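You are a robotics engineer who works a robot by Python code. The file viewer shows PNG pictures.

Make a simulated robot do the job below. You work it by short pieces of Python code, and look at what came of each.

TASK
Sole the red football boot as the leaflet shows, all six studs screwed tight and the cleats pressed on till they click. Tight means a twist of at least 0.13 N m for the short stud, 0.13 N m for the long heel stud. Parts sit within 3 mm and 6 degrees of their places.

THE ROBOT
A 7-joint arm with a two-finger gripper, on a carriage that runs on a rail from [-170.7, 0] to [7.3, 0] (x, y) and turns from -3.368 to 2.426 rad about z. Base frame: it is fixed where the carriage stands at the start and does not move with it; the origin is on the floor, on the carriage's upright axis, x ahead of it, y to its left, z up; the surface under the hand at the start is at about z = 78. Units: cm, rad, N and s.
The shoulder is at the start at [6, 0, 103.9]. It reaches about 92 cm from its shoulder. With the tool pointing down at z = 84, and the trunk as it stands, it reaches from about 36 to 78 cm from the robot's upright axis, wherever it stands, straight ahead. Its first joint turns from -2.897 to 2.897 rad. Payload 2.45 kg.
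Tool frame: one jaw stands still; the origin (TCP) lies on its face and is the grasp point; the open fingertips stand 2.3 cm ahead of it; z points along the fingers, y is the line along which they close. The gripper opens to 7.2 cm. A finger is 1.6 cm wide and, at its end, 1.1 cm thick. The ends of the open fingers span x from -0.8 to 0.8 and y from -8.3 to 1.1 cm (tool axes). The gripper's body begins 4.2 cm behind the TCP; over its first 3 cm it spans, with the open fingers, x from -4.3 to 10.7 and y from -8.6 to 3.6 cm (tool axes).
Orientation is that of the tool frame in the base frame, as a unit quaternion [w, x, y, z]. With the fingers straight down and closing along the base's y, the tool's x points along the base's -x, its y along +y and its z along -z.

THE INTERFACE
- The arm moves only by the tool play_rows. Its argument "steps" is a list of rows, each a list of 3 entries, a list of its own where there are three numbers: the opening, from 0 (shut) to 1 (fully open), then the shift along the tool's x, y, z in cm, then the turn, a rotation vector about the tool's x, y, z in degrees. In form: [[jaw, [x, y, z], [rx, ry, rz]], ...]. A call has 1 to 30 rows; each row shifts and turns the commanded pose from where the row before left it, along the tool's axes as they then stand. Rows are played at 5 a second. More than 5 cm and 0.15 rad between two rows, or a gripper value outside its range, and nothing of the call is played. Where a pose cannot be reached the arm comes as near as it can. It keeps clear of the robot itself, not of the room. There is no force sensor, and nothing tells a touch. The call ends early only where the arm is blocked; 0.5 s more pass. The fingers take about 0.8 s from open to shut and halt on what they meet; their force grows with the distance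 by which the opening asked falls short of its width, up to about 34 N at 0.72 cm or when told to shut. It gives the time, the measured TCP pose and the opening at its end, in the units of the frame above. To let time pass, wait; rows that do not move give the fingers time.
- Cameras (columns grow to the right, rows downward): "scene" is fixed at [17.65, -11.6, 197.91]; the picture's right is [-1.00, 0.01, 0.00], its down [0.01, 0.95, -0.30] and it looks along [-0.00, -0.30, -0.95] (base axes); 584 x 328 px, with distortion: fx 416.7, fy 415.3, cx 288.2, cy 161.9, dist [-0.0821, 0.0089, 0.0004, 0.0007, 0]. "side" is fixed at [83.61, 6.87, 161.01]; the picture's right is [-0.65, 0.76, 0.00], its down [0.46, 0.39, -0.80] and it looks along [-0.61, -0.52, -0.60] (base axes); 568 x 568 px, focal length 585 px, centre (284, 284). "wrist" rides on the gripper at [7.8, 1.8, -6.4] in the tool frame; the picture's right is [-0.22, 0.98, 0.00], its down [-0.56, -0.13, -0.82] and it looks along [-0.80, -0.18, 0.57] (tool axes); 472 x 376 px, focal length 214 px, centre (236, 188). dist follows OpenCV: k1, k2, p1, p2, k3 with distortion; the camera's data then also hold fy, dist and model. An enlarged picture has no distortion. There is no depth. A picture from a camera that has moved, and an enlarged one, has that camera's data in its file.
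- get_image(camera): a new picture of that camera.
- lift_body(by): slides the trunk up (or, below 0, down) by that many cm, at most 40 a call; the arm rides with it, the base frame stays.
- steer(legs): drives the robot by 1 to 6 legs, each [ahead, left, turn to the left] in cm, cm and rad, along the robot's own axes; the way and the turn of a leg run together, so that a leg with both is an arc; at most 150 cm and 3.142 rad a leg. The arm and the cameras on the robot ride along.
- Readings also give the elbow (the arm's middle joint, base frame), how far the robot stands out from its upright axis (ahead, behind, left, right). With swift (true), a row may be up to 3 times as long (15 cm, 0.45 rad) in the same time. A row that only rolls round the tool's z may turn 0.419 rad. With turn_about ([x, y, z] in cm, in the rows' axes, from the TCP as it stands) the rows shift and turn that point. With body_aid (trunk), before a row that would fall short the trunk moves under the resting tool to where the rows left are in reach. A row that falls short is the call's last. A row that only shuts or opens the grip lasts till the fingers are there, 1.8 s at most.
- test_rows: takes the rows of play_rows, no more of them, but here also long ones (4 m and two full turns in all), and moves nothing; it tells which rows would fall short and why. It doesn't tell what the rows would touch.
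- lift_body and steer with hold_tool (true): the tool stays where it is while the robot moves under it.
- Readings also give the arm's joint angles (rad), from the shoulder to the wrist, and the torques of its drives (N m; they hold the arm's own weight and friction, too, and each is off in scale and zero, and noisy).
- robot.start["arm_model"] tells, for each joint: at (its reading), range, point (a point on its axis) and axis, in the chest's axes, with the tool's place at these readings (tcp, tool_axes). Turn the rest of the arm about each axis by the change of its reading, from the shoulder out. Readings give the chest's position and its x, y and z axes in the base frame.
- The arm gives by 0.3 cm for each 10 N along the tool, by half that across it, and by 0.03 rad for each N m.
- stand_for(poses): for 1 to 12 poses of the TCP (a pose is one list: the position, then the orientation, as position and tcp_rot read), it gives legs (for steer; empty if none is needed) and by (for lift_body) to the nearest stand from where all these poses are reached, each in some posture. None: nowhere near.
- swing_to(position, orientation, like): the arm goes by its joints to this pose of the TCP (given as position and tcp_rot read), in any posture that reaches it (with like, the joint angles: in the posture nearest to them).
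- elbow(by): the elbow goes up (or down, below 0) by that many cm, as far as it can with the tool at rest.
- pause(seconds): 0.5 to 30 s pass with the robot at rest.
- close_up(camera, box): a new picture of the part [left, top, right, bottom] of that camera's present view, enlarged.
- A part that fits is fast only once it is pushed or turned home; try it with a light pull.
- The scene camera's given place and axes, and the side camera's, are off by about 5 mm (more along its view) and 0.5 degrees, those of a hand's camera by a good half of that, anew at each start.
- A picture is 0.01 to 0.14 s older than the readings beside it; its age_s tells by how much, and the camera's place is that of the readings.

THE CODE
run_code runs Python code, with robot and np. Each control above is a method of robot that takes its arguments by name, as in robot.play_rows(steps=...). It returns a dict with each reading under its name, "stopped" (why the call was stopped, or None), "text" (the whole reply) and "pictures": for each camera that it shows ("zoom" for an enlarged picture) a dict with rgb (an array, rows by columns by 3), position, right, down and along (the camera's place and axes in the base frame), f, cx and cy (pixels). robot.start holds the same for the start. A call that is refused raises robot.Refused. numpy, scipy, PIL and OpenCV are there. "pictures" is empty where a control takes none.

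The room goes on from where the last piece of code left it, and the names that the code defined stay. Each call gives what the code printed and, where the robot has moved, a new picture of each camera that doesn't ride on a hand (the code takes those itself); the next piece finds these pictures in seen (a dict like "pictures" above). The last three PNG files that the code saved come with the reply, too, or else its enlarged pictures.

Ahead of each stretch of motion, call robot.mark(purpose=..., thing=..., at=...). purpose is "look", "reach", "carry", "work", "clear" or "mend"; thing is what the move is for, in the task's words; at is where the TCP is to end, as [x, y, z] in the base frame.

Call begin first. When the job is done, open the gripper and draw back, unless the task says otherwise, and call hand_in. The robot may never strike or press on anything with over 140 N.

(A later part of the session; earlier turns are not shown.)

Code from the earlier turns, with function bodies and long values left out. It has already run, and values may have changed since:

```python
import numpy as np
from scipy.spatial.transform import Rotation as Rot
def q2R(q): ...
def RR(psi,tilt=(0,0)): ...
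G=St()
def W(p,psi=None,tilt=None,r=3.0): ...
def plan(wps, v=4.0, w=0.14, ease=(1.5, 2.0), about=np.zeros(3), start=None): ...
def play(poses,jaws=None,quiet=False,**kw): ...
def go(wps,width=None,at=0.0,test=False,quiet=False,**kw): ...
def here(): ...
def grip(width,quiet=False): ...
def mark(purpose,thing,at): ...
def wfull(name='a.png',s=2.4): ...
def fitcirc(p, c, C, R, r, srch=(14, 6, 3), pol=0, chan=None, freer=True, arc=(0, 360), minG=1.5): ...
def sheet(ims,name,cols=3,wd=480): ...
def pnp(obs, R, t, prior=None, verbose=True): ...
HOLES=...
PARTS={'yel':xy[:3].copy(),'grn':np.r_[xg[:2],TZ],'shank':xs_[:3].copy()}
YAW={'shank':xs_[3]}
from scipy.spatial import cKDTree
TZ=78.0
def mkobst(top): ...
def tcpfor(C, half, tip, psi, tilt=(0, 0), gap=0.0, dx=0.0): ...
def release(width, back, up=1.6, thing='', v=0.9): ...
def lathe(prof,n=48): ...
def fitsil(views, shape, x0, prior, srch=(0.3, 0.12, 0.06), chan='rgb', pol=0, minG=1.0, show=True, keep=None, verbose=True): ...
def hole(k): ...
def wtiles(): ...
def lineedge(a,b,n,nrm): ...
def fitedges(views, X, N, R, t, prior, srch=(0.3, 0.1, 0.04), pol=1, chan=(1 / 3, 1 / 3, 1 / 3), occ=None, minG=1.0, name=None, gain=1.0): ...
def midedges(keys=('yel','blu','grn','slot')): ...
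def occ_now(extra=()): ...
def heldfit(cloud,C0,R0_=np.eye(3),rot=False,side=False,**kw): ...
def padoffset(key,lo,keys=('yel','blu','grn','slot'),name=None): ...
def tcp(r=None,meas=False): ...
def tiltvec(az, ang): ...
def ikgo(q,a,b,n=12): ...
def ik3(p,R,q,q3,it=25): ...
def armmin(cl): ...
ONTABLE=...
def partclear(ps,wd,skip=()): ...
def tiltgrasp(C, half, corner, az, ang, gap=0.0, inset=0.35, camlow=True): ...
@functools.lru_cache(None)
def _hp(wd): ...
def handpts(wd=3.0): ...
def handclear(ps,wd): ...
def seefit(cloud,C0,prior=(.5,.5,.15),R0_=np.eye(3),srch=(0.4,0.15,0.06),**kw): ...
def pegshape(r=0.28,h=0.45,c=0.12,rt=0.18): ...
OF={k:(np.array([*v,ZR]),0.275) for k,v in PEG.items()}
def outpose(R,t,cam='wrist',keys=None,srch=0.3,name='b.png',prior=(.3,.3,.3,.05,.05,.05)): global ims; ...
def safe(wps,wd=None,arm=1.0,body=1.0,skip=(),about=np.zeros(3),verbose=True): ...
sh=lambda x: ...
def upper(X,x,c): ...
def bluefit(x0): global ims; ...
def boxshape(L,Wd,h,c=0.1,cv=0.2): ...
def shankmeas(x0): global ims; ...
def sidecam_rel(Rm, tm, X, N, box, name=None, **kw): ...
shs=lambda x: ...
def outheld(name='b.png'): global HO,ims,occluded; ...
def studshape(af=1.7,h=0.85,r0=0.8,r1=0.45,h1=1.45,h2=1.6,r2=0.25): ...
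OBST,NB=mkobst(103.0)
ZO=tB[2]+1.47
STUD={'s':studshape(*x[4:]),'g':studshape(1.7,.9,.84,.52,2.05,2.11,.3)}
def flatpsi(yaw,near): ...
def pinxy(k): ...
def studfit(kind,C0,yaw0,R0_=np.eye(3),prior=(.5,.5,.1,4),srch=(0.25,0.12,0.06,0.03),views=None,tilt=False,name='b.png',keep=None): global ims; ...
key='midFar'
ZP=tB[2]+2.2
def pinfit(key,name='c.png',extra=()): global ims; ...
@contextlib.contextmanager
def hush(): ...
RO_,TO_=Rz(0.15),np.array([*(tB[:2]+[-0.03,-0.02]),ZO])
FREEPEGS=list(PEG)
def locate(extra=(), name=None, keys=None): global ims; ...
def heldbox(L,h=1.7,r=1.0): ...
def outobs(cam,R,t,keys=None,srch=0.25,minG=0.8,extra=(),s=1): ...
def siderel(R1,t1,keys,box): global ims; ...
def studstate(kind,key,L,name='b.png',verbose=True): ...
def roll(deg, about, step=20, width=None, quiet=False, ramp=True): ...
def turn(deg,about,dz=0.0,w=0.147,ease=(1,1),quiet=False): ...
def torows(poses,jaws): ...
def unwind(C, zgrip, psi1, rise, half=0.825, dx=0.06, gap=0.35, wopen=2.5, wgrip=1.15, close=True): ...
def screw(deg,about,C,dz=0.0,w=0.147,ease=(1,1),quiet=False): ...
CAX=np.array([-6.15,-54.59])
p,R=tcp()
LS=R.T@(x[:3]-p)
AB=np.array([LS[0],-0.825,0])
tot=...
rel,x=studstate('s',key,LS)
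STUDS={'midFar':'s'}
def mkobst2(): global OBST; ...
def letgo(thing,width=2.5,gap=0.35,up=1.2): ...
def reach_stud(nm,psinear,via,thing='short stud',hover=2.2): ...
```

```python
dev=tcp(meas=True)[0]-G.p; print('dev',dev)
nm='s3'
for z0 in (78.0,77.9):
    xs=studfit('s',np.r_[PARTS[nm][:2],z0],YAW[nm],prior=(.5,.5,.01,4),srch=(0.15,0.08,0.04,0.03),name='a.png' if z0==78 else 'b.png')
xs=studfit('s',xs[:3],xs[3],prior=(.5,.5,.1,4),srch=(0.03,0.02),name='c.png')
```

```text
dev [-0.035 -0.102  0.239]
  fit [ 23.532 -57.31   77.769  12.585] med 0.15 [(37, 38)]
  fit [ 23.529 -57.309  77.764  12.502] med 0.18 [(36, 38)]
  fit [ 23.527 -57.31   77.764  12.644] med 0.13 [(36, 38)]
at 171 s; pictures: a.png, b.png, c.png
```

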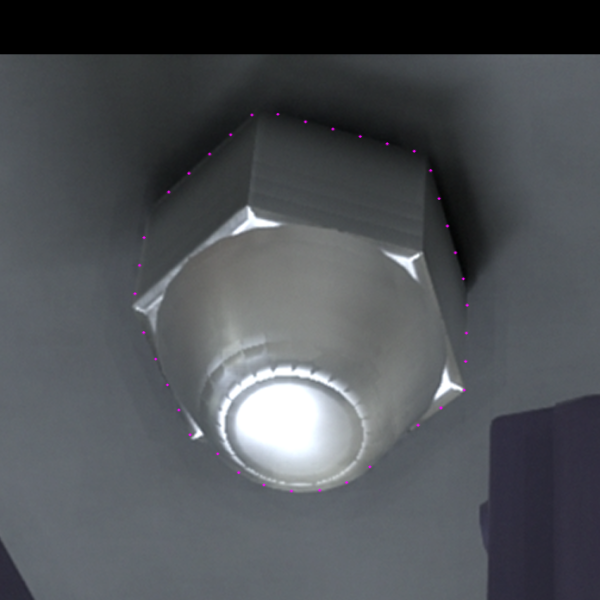

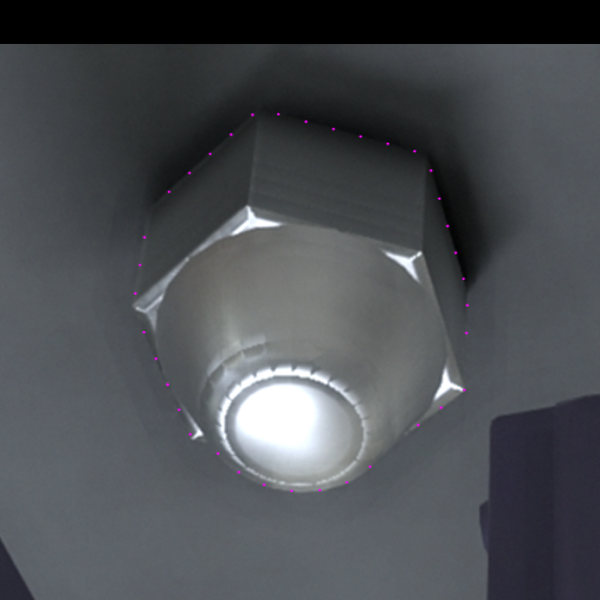

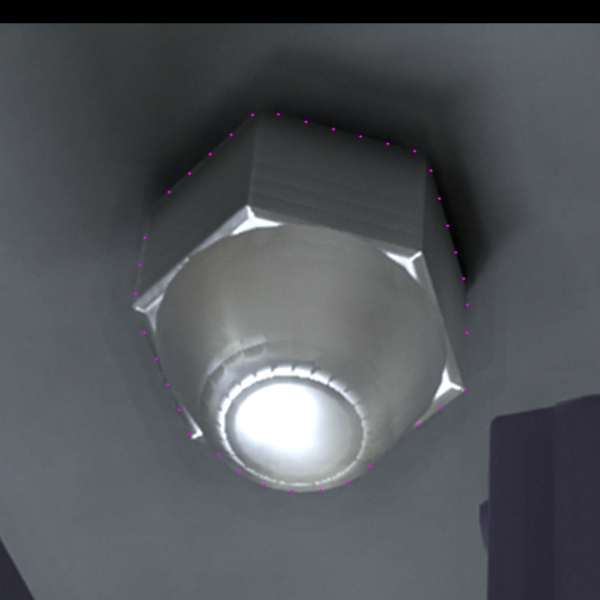

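```python
def take_stud(nm,xs,zbase=None):
    psi=flatpsi(xs[3],G.psi); C=xs[:3].copy(); C[2]=(C[2]+TZ)/2 if zbase is None else zbase
    tgt=tcpfor(C,0.85,0.3,psi,gap=0.1)
    go([W(tgt+[0,0,1.1],psi,r=0.5),W(tgt,psi)],v=1.0,quiet=True); grip(1.15); ONTABLE.pop(nm)
def carry_stud(kind,key,psi,via,thing='short stud'):
    ph=tcpfor(np.r_[pinxy(key)+[0.05,0],ZP+1.5],0.83,0.25,psi)
    wps=via(ph,psi)+[W(ph,psi,(0,0))]; safe(wps); print('rows',len(plan(wps,v=3.8,w=0.147,ease=(2,3))))
    mark('carry',thing,ph-[0,0,2.1]); go(wps,v=3.8,w=0.147,ease=(2,3))
    return aim_stud(kind,key)
def aim_stud(kind,key):
    p,R=tcp(); xs=studfit(kind,p+R@[0,-0.835,2.55],G.psi+90,prior=(.15,.02,.15,2),tilt=0.01); L=R.T@(xs[:3]-p); print('in tool',L,round(xs[3]-G.psi-90,1),np.degrees(xs[4:]))
    R1,t1=locate(heldbox(L,2.2)); xp2=t1+R1@[HOLES[key][0]+0.025,HOLES[key][1]-0.008,0.72]
    xp=pinfit(key,extra=heldbox(L,2.2,0.8)); print('pin by pegs',xp2,'direct',xp,'stud-pin',xs[:3]-xp2,xs[:3]-xp)
    return L,xs,xp2,xp
take_stud('s3',xs)
key='toeFar'
LS,xs,xp2,xp=carry_stud('s',key,20,lambda ph,psi:[W(G.p+[0,0,4],G.psi+10,r=3),W([19,-51,109],(G.psi+psi)/2+15,r=12),W(ph+[0,0,3],psi-12,r=3)])
```

```text
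t 173.5 pos [ 23.1  -58.45  80.57] err [-0.14 -0.23  0.09] rot err [ 0.13  0.1  -0.14] w 1.67 stopped None
   q [0.702, 1.466, -1.271, 1.395, 0.953, 1.545, 0.937] tq [0.56, -26.92, -9.58, -2.61, -0.05, -0.02, 0.11] elbow [34.49, -29.1, 107.31] chest [0.01, 0.09, 103.83]
  n 48 {'fing': (1.7, 47)} q [ 1.37  0.55 -0.47  1.56 -0.09  1.29 -2.62] lim [1.49 0.62 1.3  0.99 1.93 1.32 0.39]
   parts {}
rows 29
t 179.6 pos [ -0.02 -53.36 106.94] err [-0.09 -0.07  0.02] rot err [ 0.    0.   -0.08] w 1.67 stopped None
   q [1.37, 0.555, -0.473, 1.557, -0.084, 1.288, -2.616] tq [0.76, -21.95, -2.77, -8.99, 0.11, -0.21, 0.11] elbow [9.19, -24.34, 136.77] chest [-0.04, 0.01, 103.96]
  fit [  0.296 -54.101 104.33  110.576   0.001   0.   ] med 0.06 [(18, 39)]
in tool [ 0.068 -0.832  2.589] 0.6 [0.05  0.001]
  pegs ['pF1', 'pF2'] res [0.1 0.1] shift [ 0.038  0.014 -0.098] [ 0.01  0.   -0.03]
  fit [  0.302 -54.075 102.835] med 0.05 [(43, 70)]
pin by pegs [  0.343 -54.066 102.76 ] direct [  0.302 -54.075 102.835] stud-pin [-0.048 -0.036  1.571] [-0.006 -0.026  1.495]
at 180 s; pictures: scene, side, b.png, c.png
```

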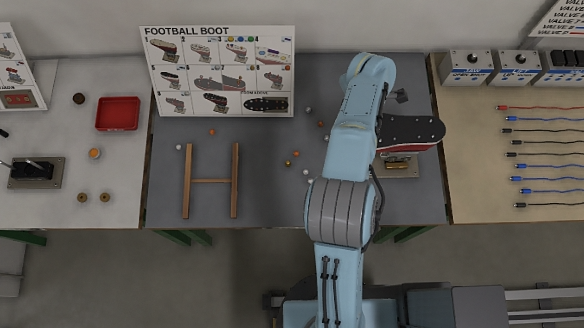

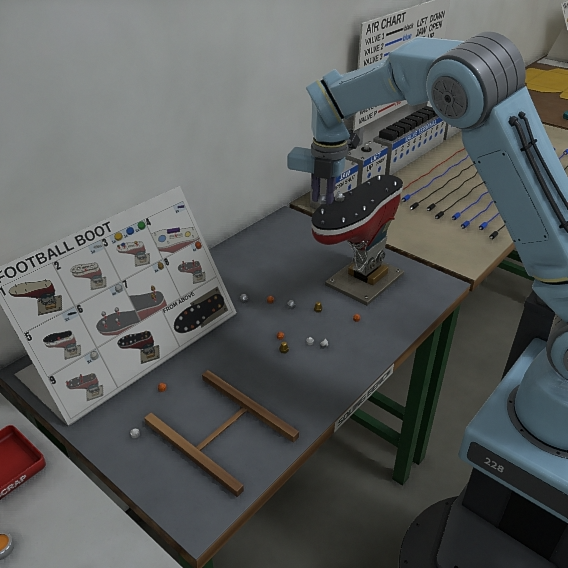

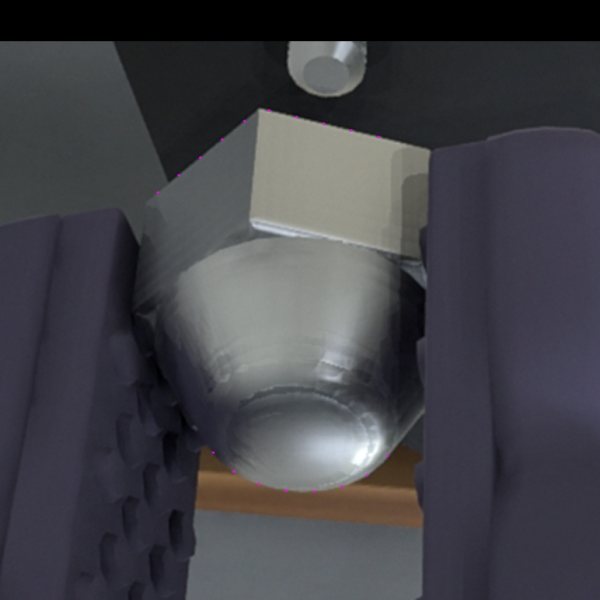

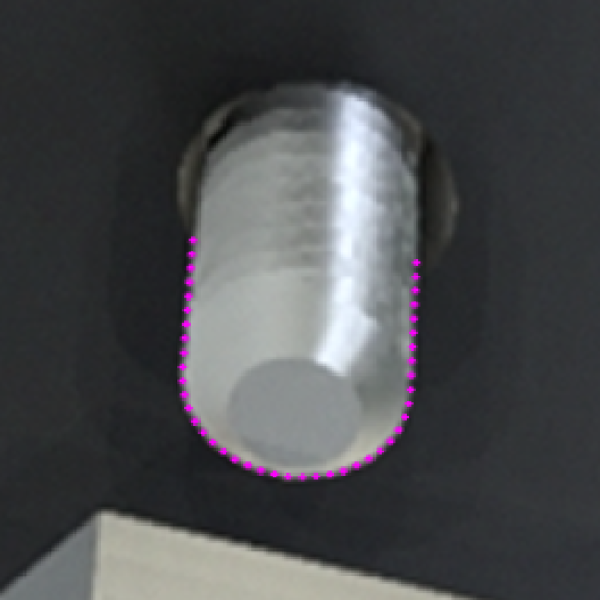

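```python
import inspect
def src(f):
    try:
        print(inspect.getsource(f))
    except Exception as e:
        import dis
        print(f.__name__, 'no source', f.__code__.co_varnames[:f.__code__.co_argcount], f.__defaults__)
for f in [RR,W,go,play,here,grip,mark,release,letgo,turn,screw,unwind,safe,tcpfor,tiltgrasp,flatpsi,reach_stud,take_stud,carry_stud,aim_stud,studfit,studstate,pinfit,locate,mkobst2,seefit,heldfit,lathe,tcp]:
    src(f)
print(G.p,G.psi,G.tilt,G.jaw)
print(LS,xs,xp2,xp,ZO,ZP,key,STUDS)
```

```text
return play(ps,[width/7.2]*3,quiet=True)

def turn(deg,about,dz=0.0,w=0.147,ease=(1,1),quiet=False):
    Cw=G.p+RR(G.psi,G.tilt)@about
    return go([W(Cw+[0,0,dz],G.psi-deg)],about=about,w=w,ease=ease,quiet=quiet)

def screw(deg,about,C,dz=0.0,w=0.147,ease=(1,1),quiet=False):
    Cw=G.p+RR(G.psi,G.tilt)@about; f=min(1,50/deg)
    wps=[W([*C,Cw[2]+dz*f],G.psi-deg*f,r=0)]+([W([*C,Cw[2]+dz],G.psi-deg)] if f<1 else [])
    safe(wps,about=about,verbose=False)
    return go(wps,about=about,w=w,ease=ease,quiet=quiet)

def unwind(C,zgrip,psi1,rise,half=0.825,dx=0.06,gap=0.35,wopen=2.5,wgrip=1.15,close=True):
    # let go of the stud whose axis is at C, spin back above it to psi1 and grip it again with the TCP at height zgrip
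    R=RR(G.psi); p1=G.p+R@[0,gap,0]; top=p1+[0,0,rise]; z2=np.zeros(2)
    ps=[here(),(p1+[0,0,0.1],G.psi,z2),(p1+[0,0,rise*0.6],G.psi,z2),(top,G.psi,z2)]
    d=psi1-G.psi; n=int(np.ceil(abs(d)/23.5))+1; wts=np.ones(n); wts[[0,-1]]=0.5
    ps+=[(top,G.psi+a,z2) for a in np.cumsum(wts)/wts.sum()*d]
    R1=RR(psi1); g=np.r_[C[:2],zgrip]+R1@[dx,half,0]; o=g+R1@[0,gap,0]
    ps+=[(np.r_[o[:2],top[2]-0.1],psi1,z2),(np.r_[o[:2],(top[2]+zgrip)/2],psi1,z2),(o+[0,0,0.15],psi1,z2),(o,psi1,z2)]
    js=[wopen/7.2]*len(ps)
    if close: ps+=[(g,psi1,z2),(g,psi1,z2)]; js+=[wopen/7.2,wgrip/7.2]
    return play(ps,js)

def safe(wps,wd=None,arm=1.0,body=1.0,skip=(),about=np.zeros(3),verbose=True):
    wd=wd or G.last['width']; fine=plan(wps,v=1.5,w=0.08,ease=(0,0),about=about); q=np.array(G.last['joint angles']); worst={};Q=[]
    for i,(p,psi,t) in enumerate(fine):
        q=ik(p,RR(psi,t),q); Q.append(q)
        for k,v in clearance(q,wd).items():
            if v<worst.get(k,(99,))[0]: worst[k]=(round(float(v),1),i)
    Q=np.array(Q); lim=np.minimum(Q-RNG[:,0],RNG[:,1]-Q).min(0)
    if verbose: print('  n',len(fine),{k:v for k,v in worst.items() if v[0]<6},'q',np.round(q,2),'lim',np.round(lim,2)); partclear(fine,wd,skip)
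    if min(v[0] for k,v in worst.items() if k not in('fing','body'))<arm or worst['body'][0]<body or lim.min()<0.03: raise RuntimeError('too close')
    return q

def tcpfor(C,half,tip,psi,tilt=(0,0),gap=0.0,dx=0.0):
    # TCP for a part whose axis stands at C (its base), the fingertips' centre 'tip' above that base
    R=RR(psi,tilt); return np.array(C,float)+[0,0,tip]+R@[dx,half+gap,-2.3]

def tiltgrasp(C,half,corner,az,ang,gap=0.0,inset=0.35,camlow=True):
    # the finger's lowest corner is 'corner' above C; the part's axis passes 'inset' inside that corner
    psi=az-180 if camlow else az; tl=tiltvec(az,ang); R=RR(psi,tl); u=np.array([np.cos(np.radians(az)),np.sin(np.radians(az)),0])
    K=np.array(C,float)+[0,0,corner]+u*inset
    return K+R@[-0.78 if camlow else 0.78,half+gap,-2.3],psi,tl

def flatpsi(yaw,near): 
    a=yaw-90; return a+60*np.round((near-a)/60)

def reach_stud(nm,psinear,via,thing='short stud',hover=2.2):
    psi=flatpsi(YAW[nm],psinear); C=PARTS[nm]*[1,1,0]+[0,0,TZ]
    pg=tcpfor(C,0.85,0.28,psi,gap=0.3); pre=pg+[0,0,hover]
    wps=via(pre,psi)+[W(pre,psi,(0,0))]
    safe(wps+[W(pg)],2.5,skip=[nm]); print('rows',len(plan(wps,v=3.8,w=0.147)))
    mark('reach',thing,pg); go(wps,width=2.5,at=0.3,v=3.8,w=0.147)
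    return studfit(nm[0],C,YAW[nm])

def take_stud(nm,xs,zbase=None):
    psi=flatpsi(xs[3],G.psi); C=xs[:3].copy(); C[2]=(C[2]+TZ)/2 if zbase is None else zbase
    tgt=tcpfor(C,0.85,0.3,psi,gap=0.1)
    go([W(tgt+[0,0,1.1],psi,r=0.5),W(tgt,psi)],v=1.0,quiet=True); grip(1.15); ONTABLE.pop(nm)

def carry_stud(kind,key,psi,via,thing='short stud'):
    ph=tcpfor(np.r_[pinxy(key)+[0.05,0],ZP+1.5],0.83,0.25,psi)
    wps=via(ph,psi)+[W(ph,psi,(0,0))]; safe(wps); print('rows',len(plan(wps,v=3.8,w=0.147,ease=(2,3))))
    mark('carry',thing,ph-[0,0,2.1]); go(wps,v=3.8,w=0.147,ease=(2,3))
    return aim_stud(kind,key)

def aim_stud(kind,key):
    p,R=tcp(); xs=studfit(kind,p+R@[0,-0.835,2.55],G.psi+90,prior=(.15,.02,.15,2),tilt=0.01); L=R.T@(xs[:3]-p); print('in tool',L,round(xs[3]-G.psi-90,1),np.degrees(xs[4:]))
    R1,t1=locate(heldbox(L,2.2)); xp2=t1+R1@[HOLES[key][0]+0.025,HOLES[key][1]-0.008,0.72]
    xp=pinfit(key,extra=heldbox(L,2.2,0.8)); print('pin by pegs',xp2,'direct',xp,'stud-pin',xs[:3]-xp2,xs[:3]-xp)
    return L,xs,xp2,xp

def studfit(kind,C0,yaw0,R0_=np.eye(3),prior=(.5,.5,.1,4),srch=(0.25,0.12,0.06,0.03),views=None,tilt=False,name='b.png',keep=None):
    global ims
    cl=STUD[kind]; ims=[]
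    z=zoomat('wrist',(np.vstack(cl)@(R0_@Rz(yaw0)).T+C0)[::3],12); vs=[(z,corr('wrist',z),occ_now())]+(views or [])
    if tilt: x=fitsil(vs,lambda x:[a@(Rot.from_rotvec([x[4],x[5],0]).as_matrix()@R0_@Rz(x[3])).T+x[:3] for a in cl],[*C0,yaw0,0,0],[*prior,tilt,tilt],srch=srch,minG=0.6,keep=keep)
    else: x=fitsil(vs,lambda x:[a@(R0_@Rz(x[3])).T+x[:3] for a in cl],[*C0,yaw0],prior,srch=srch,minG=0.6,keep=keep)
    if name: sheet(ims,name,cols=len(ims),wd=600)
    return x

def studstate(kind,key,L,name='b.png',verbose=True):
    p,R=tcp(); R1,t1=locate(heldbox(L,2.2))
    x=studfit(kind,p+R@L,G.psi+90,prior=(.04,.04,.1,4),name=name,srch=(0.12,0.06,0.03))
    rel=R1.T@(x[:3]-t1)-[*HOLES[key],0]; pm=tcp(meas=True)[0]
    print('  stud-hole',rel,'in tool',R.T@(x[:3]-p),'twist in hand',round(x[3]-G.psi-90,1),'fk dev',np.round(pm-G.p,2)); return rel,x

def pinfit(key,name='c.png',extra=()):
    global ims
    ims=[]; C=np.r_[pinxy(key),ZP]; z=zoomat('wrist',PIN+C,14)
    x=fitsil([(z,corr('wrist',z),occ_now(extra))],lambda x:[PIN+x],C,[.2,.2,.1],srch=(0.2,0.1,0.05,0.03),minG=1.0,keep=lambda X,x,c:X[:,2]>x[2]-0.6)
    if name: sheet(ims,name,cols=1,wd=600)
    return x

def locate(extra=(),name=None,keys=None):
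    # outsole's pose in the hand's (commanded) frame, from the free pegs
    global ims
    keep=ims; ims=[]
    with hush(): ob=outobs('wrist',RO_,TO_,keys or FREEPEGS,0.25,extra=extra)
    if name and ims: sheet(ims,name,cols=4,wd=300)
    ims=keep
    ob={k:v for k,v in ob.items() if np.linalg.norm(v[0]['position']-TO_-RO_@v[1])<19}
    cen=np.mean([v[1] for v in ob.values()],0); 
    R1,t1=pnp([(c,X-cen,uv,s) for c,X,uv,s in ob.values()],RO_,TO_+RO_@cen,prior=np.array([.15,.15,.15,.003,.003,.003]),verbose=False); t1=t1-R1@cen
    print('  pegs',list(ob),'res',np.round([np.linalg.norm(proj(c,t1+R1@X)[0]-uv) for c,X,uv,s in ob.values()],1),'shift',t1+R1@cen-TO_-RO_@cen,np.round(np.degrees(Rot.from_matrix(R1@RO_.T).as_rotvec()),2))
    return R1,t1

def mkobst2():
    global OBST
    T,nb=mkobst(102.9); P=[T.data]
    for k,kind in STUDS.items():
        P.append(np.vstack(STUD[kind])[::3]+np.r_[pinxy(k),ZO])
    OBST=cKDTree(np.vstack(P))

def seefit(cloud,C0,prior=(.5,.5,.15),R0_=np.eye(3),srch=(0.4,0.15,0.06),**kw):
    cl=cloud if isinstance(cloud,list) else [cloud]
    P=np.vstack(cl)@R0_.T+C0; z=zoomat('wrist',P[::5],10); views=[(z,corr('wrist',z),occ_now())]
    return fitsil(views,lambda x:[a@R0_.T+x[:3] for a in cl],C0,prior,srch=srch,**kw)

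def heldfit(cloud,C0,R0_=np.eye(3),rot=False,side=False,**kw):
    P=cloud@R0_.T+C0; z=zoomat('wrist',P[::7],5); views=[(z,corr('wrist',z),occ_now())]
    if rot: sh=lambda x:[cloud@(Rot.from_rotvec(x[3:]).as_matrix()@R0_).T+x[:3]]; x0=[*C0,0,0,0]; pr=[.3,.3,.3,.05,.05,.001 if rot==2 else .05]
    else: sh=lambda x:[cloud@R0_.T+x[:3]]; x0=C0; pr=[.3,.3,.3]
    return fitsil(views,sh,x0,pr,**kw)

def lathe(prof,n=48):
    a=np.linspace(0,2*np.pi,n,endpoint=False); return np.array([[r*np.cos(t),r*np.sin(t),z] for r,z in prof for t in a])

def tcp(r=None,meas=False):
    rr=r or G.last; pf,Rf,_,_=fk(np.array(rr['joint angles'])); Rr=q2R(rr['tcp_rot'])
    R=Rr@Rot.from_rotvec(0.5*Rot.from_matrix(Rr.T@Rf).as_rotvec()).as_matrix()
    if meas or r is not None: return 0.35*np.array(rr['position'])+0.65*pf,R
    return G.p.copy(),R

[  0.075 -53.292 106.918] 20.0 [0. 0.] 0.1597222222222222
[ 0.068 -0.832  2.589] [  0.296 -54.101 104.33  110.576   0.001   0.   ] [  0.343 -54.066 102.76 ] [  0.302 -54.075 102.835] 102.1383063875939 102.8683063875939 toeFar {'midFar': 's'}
at 180 s; pictures: none, as the robot has not moved
```

```python
CAX=np.array([0.32,-54.07])
d=np.r_[CAX-xs[:2],0]
p0=G.p.copy()
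wps=[W(p0+d+[0,0,-1.2],r=0.3),W(p0+d+[0,0,-2.23])]
safe(wps)
go(wps,v=0.7)
rel,x=studstate('s',key,LS)
print(G.last['joint torques'])
```

```text
n 2 {'fing': (0.1, 1)} q [ 1.37  0.58 -0.47  1.59 -0.05  1.22 -2.61] lim [1.49 1.48 2.1  0.97 2.79 1.61 0.39]
   parts {}
t 180.7 pos [  0.02 -53.28 104.88] err [-0.08 -0.02  0.19] rot err [-0.09 -0.13 -0.19] w 1.67 stopped None
   q [1.374, 0.576, -0.463, 1.59, -0.051, 1.225, -2.601] tq [-0.26, -20.12, -2.43, -8.42, 0.04, -0.14, 0.07] elbow [9.29, -24.76, 136.13] chest [-0.04, 0.03, 103.97]
  pegs ['pF2'] res [0.] shift [-0.115  0.03  -0.058] [0. 0. 0.]
  fit [  0.317 -54.074 102.102 110.312] med 0.05 [(18, 40)]
  stud-hole [ 0.15  -0.034  0.022] in tool [ 0.073 -0.833  2.588] twist in hand 0.3 fk dev [-0.03 -0.04  0.12]
[-0.26, -20.12, -2.43, -8.42, 0.04, -0.14, 0.07]
at 181 s; pictures: scene, side, b.png
```

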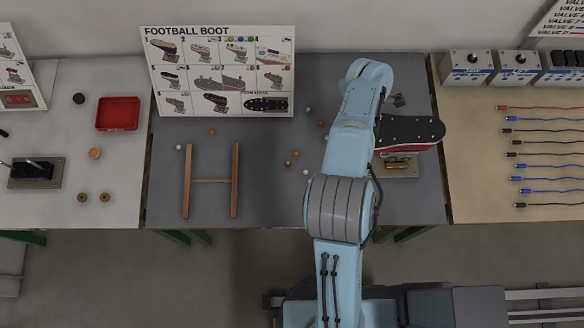

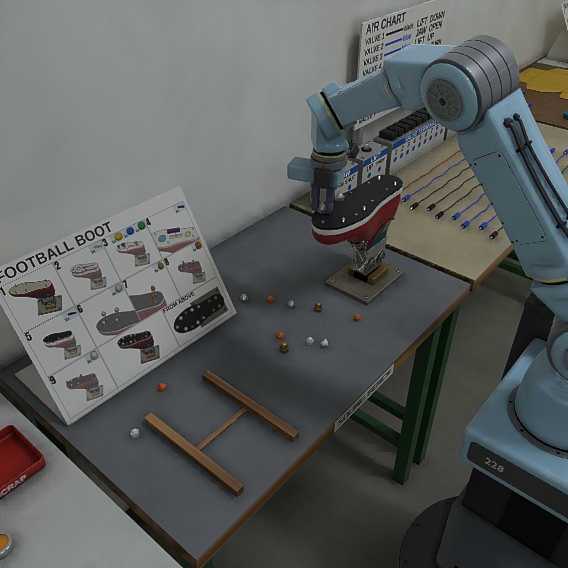

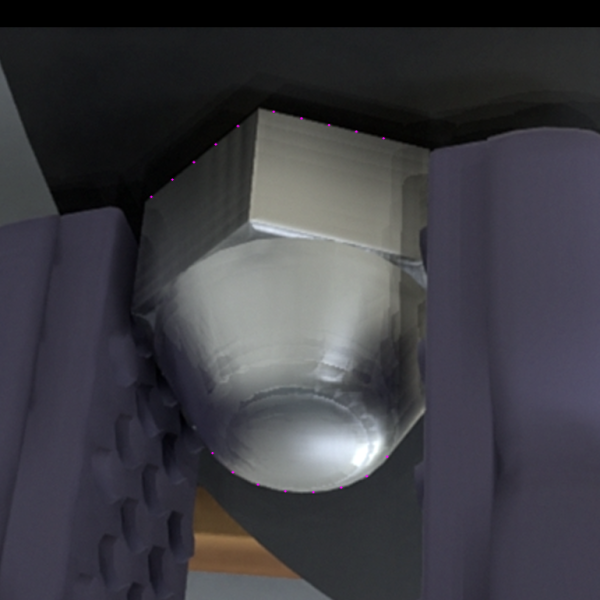

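```python
AB=np.array([LS[0],-0.825,0])
mark('work','short stud',G.p)
r=screw(375,AB,CAX,dz=-0.02)
print(r['joint torques'])
try:
    rel,x=studstate('s',key,LS)
except Exception as e: print('ERR',e)
```

```text
t 190.7 pos [  0.29 -53.27 104.82] err [-0.03 -0.03  0.15] rot err [-0.23 -0.01 -0.19] w 1.67 stopped None
   q [1.0, 1.449, -1.962, 1.595, 0.407, 2.557, 2.527] tq [-0.28, -24.47, -10.19, -2.12, 0.03, 0.22, 0.13] elbow [24.64, -35.73, 110.31] chest [-0.05, 0.01, 103.94]
[-0.28, -24.47, -10.19, -2.12, 0.03, 0.22, 0.13]
  pegs ['pF2'] res [0.] shift [-0.073  0.047 -0.054] [0. 0. 0.]
  fit [   0.319  -54.088  102.086 -264.797] med 0.03 [(18, 39)]
  stud-hole [ 0.11  -0.065  0.002] in tool [ 0.069 -0.83   2.586] twist in hand 0.2 fk dev [-0.04 -0.03  0.14]
at 191 s; pictures: scene, side, b.png
```

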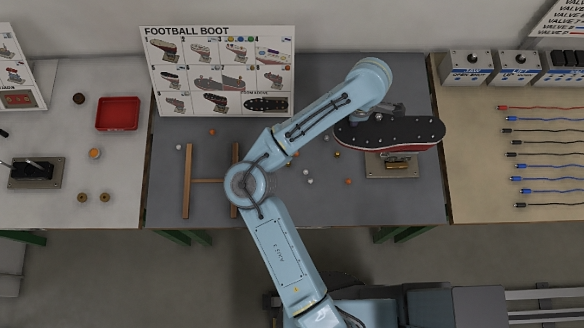

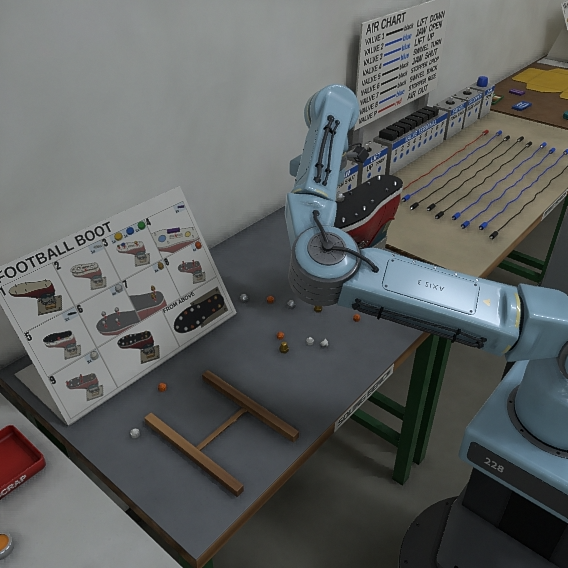

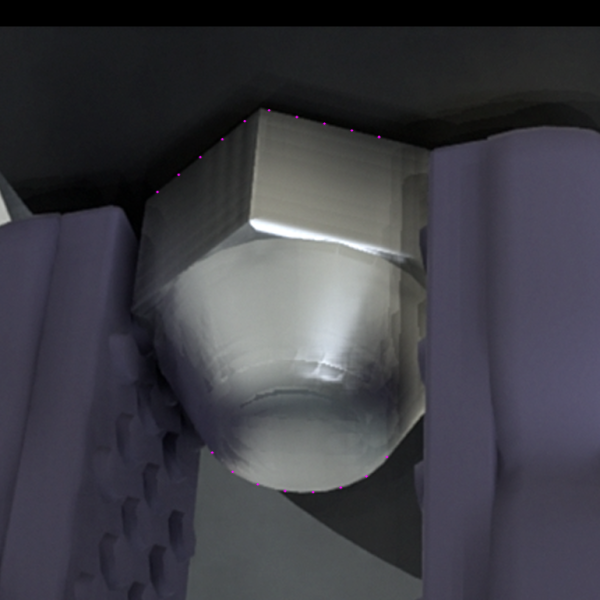

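```python
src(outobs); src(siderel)
z=wfull() if False else None
im=robot.get_image(camera='wrist')['pictures']['wrist']['rgb']
from PIL import Image
Image.fromarray(im).resize((944,752)).save('a.png')
```

```text
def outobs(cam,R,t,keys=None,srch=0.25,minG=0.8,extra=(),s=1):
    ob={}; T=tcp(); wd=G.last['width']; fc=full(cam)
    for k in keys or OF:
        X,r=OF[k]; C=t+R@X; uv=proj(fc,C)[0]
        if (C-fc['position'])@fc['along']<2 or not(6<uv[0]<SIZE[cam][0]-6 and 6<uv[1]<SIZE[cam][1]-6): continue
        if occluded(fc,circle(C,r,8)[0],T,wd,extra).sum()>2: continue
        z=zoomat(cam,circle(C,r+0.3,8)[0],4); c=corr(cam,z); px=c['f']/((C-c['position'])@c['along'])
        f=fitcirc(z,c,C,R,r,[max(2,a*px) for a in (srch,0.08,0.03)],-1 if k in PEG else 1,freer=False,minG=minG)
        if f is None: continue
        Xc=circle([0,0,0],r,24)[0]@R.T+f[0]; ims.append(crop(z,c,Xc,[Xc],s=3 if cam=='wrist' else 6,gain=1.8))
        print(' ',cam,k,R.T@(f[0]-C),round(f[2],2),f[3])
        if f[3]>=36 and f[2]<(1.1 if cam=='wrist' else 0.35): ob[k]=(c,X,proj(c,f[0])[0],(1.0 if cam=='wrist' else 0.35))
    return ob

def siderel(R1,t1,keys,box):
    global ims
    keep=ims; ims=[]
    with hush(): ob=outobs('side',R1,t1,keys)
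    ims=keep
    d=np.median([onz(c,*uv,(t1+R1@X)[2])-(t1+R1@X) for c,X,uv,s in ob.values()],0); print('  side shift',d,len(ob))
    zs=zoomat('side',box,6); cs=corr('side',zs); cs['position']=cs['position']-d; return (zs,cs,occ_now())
at 191 s; pictures: a.png
```

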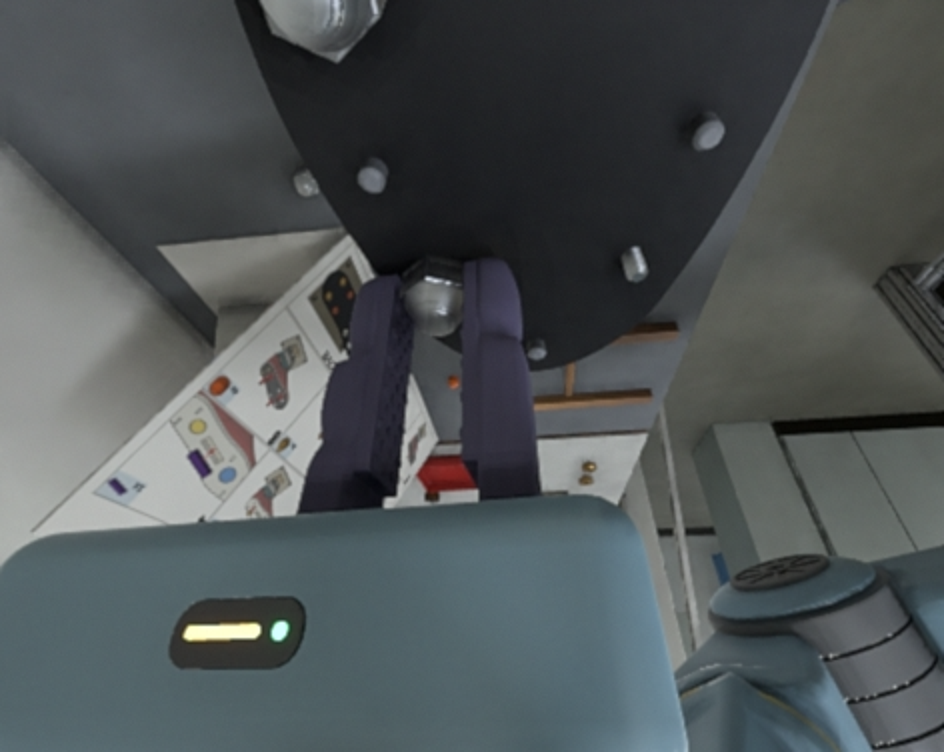

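```python
ims=[]
ob=outobs('wrist',RO_,TO_,FREEPEGS,0.25,extra=heldbox(LS,2.2))
sheet(ims,'c.png',cols=4,wd=300)
print(OF.keys(), OF['pF1'])
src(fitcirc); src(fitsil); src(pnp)
```

```text
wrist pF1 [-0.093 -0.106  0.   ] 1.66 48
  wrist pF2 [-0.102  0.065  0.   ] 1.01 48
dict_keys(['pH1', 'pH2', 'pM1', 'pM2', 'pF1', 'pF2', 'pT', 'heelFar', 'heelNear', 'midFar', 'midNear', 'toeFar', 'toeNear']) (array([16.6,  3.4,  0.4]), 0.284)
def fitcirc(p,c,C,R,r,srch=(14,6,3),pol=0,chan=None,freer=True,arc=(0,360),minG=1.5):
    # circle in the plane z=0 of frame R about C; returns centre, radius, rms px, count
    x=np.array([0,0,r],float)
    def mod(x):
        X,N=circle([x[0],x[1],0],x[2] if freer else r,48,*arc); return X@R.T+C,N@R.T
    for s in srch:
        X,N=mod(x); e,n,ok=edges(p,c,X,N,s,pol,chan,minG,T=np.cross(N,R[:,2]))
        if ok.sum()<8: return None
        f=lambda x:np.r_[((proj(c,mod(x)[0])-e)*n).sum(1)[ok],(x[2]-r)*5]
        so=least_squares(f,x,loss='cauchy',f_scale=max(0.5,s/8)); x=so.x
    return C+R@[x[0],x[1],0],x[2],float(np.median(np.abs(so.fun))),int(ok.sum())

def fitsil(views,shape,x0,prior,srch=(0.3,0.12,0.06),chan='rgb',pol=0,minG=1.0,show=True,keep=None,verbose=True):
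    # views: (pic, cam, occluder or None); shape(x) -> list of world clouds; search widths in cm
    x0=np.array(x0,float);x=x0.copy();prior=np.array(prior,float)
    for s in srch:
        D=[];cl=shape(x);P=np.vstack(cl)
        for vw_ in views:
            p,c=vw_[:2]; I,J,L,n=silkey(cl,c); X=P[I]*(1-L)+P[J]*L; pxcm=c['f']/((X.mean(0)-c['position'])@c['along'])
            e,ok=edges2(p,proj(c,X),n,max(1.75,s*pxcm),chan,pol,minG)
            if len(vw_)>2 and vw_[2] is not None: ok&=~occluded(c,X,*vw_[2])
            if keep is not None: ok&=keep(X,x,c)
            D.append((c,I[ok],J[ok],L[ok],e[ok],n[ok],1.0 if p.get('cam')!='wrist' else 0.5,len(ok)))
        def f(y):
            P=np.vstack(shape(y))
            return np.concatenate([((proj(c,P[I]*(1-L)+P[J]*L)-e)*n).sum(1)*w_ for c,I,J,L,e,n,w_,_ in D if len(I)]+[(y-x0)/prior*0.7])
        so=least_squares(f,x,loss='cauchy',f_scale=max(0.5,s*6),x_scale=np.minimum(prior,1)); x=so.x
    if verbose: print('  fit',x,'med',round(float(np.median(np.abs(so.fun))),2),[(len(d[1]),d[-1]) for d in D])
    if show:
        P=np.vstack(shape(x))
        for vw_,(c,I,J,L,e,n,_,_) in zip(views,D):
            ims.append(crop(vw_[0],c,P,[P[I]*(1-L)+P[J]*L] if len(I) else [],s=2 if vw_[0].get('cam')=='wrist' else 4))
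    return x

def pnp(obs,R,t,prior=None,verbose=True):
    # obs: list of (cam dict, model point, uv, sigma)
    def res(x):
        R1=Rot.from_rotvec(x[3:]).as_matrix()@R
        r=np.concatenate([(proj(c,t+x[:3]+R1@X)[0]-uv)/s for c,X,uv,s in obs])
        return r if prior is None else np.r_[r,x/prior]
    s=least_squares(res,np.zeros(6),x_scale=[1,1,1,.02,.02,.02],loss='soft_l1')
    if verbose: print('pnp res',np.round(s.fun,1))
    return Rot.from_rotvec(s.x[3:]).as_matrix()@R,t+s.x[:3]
at 191 s; pictures: c.png
```

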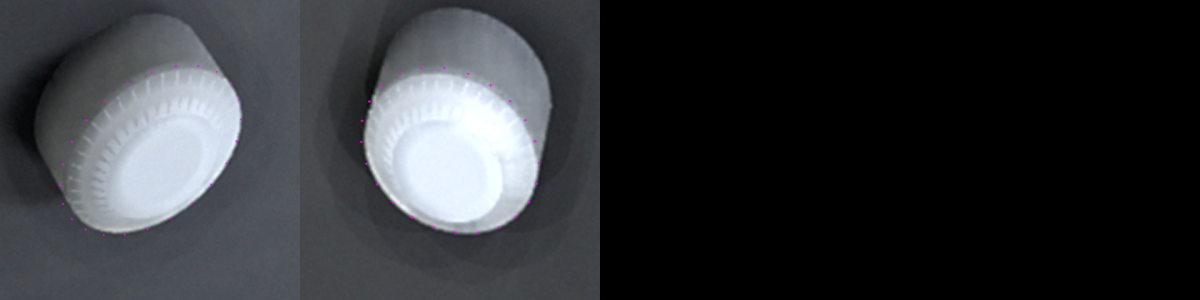

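```python
s_=inspect.getsource(outobs).replace("f[2]<(1.1 if","f[2]<(2.2 if"); exec(s_)
rel,x=studstate('s',key,LS)
r=unwind(CAX,ZO+0.0+0.3+2.3,G.psi+360,1.7,dx=LS[0]*0)
rel,x=studstate('s',key,np.array([0,-0.83,2.5]))
p,R=tcp(); LS=R.T@(x[:3]-p); print(LS)
```

```text
pegs ['pF1', 'pF2'] res [0.1 0.1] shift [ 0.022 -0.008 -0.217] [ 0.03  0.   -0.05]
  fit [   0.32   -54.088  102.086 -264.783] med 0.04 [(18, 39)]
  stud-hole [ 0.019 -0.007  0.166] in tool [ 0.069 -0.83   2.587] twist in hand 0.2 fk dev [-0.04 -0.03  0.14]
t 197.1 pos [  0.25 -53.29 104.85] err [ 0.   -0.04  0.11] rot err [ 0.23  0.01 -0.07] w 1.67 stopped None
   q [1.463, 0.557, -0.323, 1.585, -0.14, 1.218, -2.262] tq [0.49, -22.14, -1.81, -8.94, 0.06, -0.24, 0.06] elbow [7.47, -24.41, 136.44] chest [-0.08, 0.04, 103.79]
  pegs ['pF1', 'pF2'] res [0.1 0.1] shift [ 0.004  0.013 -0.191] [ 0.02  0.   -0.04]
  fit [  0.299 -54.072 102.117  94.928] med 0.07 [(18, 40)]
  stud-hole [ 0.016 -0.012  0.171] in tool [ 0.021 -0.836  2.617] twist in hand -0.1 fk dev [-0.04 -0.05  0.12]
[ 0.021 -0.836  2.617]
at 197 s; pictures: scene, side, b.png
```

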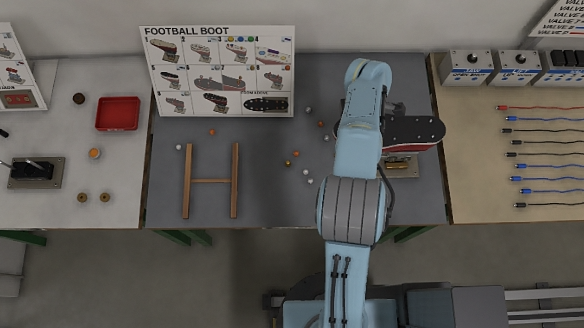

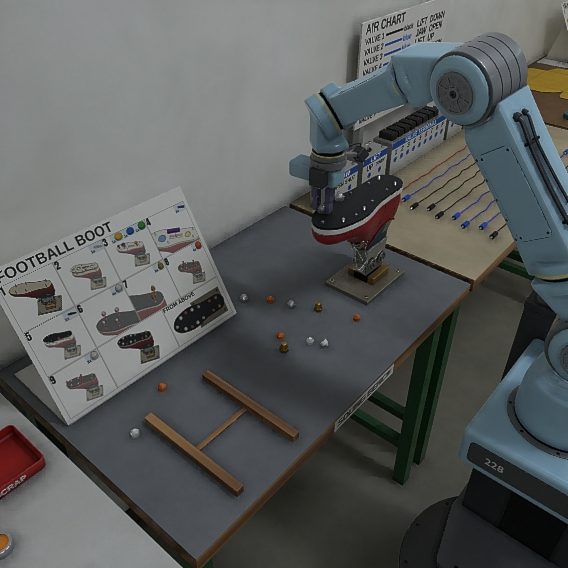

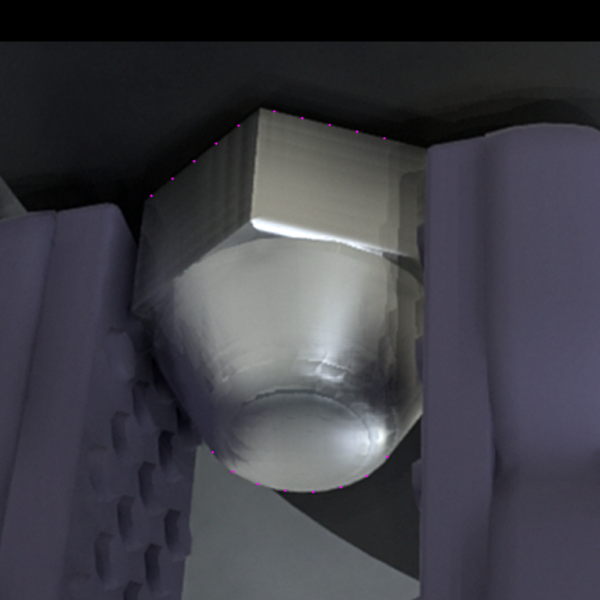

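```python
AB=np.array([LS[0],-0.825,0]); CAX=np.array([0.30,-54.07])
r=screw(365,AB,CAX,dz=-0.1)
print(r['joint torques'])
rel,x=studstate('s',key,LS)
```

```text
t 207.3 pos [  0.31 -53.31 104.86] err [-0.01 -0.07  0.22] rot err [-0.11 -0.11 -0.11] w 1.67 stopped None
   q [0.998, 1.443, -1.953, 1.593, 0.412, 2.541, 2.625] tq [-0.27, -25.38, -11.43, -1.86, 0.38, 0.02, 0.0] elbow [24.45, -35.11, 110.68] chest [-0.02, -0.01, 103.95]
[-0.27, -25.38, -11.43, -1.86, 0.38, 0.02, 0.0]
  pegs ['pF1', 'pF2', 'pT'] res [0.2 0.2 0.3] shift [ 0.006  0.004 -0.206] [ 0.03 -0.07 -0.02]
  fit [   0.307  -54.085  102.009 -269.963] med 0.04 [(18, 40)]
  stud-hole [ 0.02  -0.019  0.077] in tool [ 0.019 -0.834  2.631] twist in hand 0.0 fk dev [-0.03 -0.05  0.15]
at 207 s; pictures: scene, side, b.png
```

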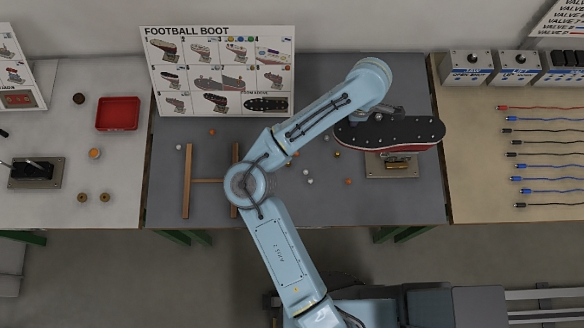

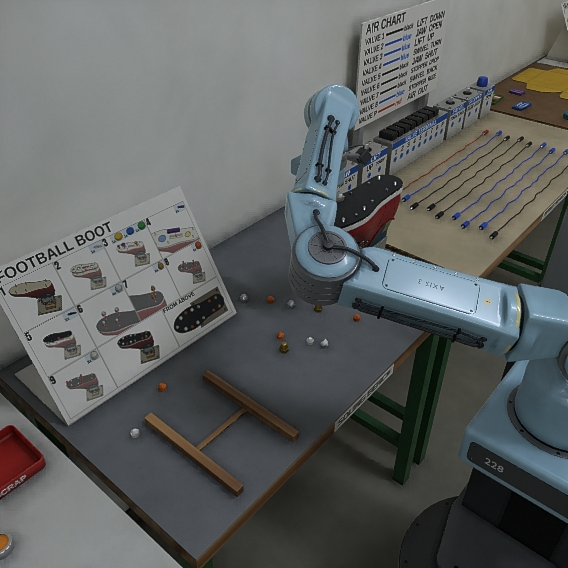

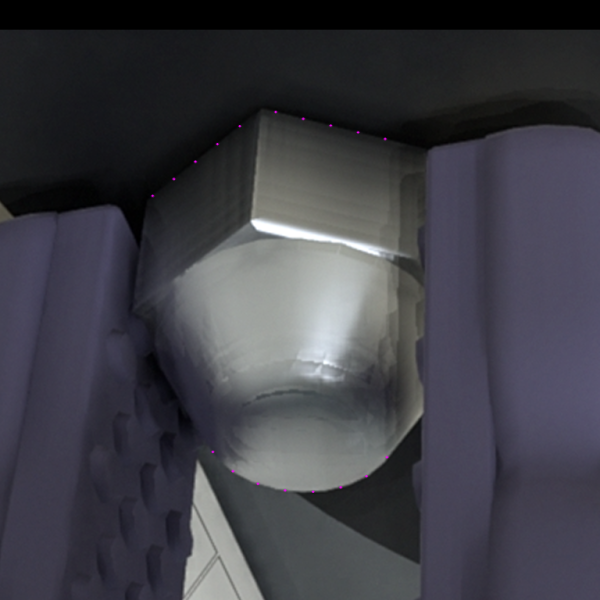

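```python
r=unwind(CAX,ZO-0.08+0.3+2.3,G.psi+360,1.7,dx=0)
rel,x=studstate('s',key,np.array([0,-0.83,2.6]))
p,R=tcp(); LS=R.T@(x[:3]-p); AB=np.array([LS[0],-0.825,0])
rr=robot.get_image(camera='wrist'); print(rr.keys())
r=screw(320,AB,CAX,dz=-0.08)
print(r['joint torques'])
rel,x=studstate('s',key,LS)
```

```text
t 214.3 pos [  0.39 -53.26 104.92] err [ 0.09 -0.02  0.26] rot err [ 0.11 -0.11 -0.11] w 1.67 stopped None
   q [1.478, 0.552, -0.297, 1.587, -0.154, 1.211, -2.157] tq [0.86, -20.04, -1.43, -8.32, 0.07, -0.34, 0.07] elbow [7.06, -24.31, 136.6] chest [-0.01, 0.01, 103.95]
  pegs ['pF1', 'pF2', 'pT'] res [0.4 0.6 1. ] shift [-0.012  0.005 -0.372] [ 0.07 -0.25 -0.02]
  fit [  0.29  -54.078 101.852  89.916] med 0.06 [(20, 40)]
  stud-hole [ 0.019 -0.013  0.084] in tool [ 0.011 -0.837  2.805] twist in hand -0.1 fk dev [ 0.02 -0.05  0.26]
dict_keys(['stopped', 'text', 'taken', 'pictures'])
t 223.0 pos [ -0.18 -53.46 104.9 ] err [ 0.04 -0.03  0.32] rot err [ 0.15 -0.07 -0.38] w 1.67 stopped None
   q [0.972, 1.314, -1.798, 1.578, 0.499, 2.248, 2.178] tq [1.55, -24.44, -10.5, -2.56, -0.01, -0.44, 0.07] elbow [25.06, -34.48, 115.24] chest [-0.03, 0.09, 103.96]
[1.55, -24.44, -10.5, -2.56, -0.01, -0.44, 0.07]
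  pegs ['pF1', 'pF2'] res [0.2 0.1] shift [-0.025 -0.017 -0.326] [-0.05 -0.    0.06]
  fit [   0.328  -54.073  101.745 -230.416] med 0.14 [(20, 40)]
  stud-hole [ 0.069  0.011 -0.069] in tool [-0.006 -0.846  2.833] twist in hand -0.4 fk dev [ 0.01 -0.04  0.3 ]
at 223 s; pictures: scene, side, b.png
```

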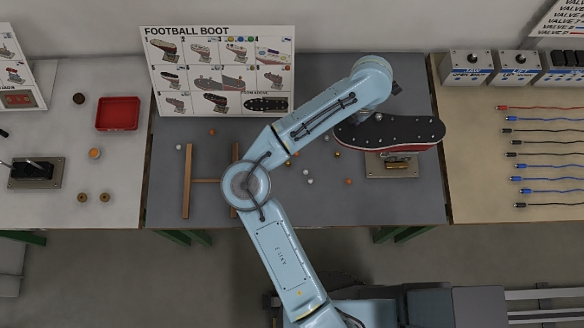

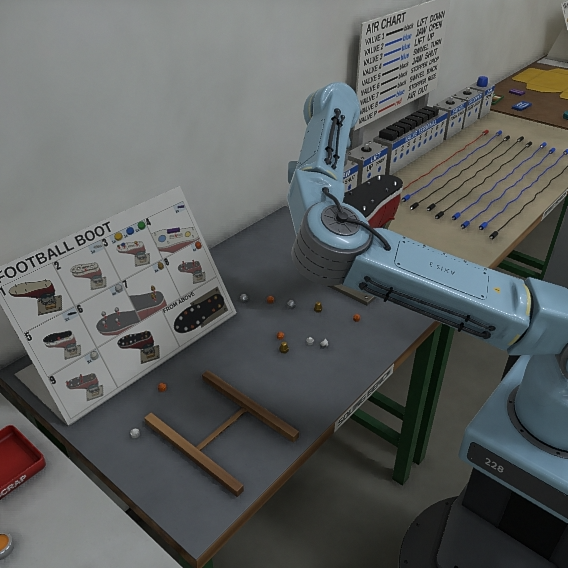

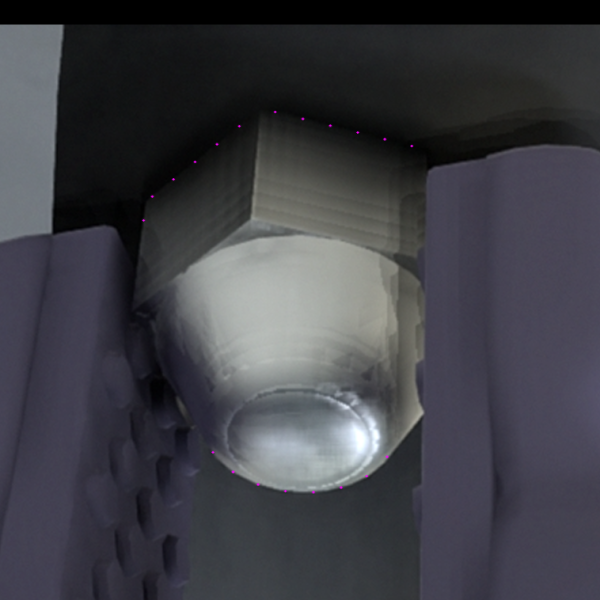

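```python
def tighten(AB,CAX,maxn=4,thr=0.3):
    for i in range(maxn):
        if G.psi-25<-386: print('no room'); return False
        r=screw(25,AB,CAX,ease=(0.5,0.5),quiet=True)
        tq=r['joint torques'][6]; ex=np.degrees(Rot.from_matrix(RR(G.psi).T@q2R(r['tcp_rot'])).as_rotvec())
        print(G.psi,'tq',tq,'rot err',np.round(ex,2),'w',r['width'])
        if tq>thr: return True
    return False
print(G.psi,tighten(AB,CAX,2))
rel,x=studstate('s',key,LS)
```

```text
-345.0 tq 0.27 rot err [-0.1  -0.13  0.05] w 1.67
-370.0 tq 0.43 rot err [-0.26 -0.32 -0.13] w 1.73
-320.0 True
  pegs ['pF2', 'pT'] res [0.3 0.4] shift [ 0.041 -0.028 -0.387] [ 0.03 -0.06 -0.16]
  fit [   0.476  -54.185  101.625 -274.672] med 0.31 [(19, 37)]
  stud-hole [ 0.156 -0.087 -0.126] in tool [-0.169 -0.925  2.948] twist in hand 5.3 fk dev [-0.1  -0.02  0.28]
at 225 s; pictures: scene, side, b.png
```

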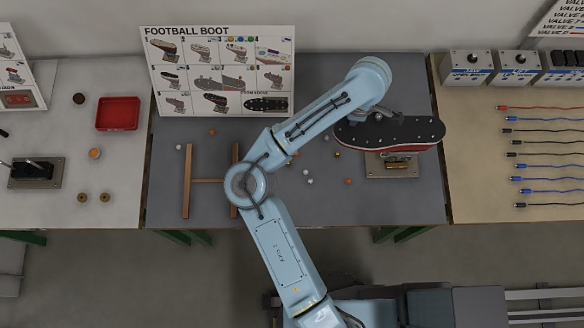

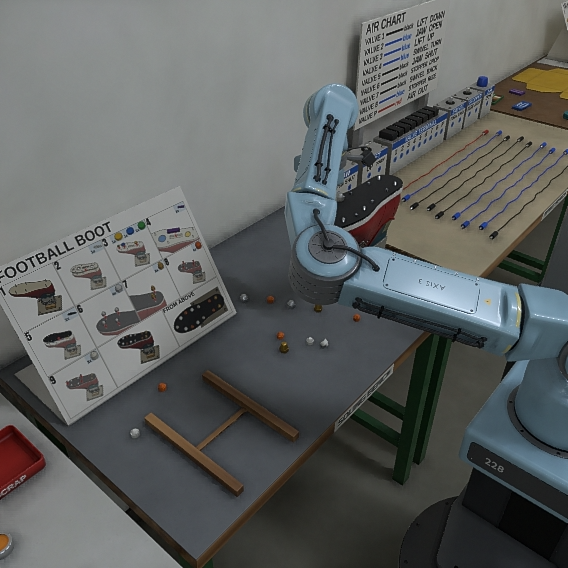

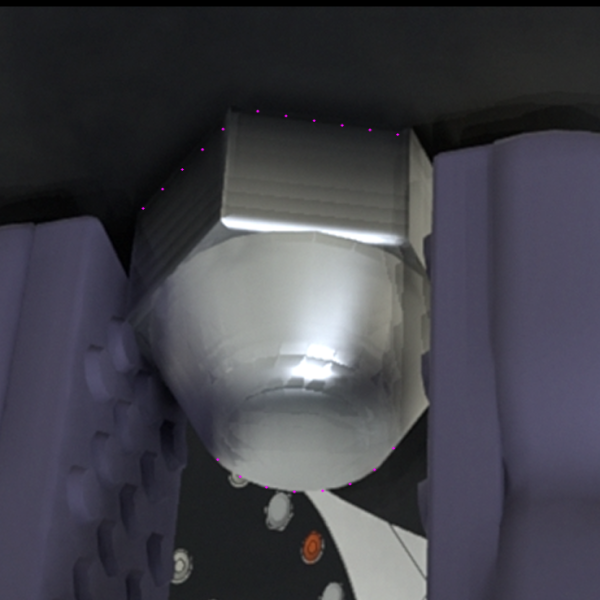

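```python
letgo('short stud',up=1.8)
STUDS[key]='s'; mkobst2()
print(G.p,G.psi,PARTS['s1'])
for pn in (-201,-141,-261):
    psi=flatpsi(YAW['s1'],pn); C=PARTS['s1']*[1,1,0]+[0,0,TZ]
    pg=tcpfor(C,0.85,0.28,psi,gap=0.3); pre=pg+[0,0,2.2]
    wps=[W(G.p+[1,-0.5,2.0],G.psi+8,r=2),W([11,-61,106],G.psi+0.4*(psi-G.psi),r=6),W(pre+[1.0,1.5,9],psi-12,r=5),W(pre,psi,(0,0))]
    try: print(psi,len(plan(wps,v=3.8,w=0.147))); safe(wps+[W(pg)],2.5,skip=['s1'])
    except Exception as e: print(e)
```

```text
[  0.515 -52.915 106.378] -370.0 [  9.865 -67.925  78.049]
-201.03077433137406 23
  n 41 {'fore': (3.8, 40), 'wrist': (2.4, 40), 'flange': (1.7, 40), 'body': (0.1, 36), 'fing': (1.6, 0)} q [ 1.14  1.53 -1.28  0.89  0.86  1.64  1.01] lim [1.72 0.53 0.62 0.86 2.   0.33 0.25]
   parts {}
too close
-141.03077433137406 30
  n 54 {'fore': (3.4, 53), 'wrist': (2.0, 53), 'flange': (0.8, 53), 'body': (0.4, 53), 'fing': (1.6, 0)} q [ 1.18  1.41 -0.94  0.9   0.61  1.43  0.12] lim [1.68 0.65 0.62 0.86 2.25 0.33 0.25]
   parts {'o1': 2.5}
too close
-261.03077433137406 16
  n 29 {'fore': (4.9, 28), 'wrist': (3.4, 28), 'flange': (2.7, 28), 'body': (0.4, 28), 'fing': (1.4, 26)} q [ 1.1   1.68 -1.64  0.96  1.09  1.9   1.88] lim [1.76 0.38 0.62 0.93 1.77 0.33 0.25]
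   parts {}
too close
at 227 s; pictures: scene, side
```

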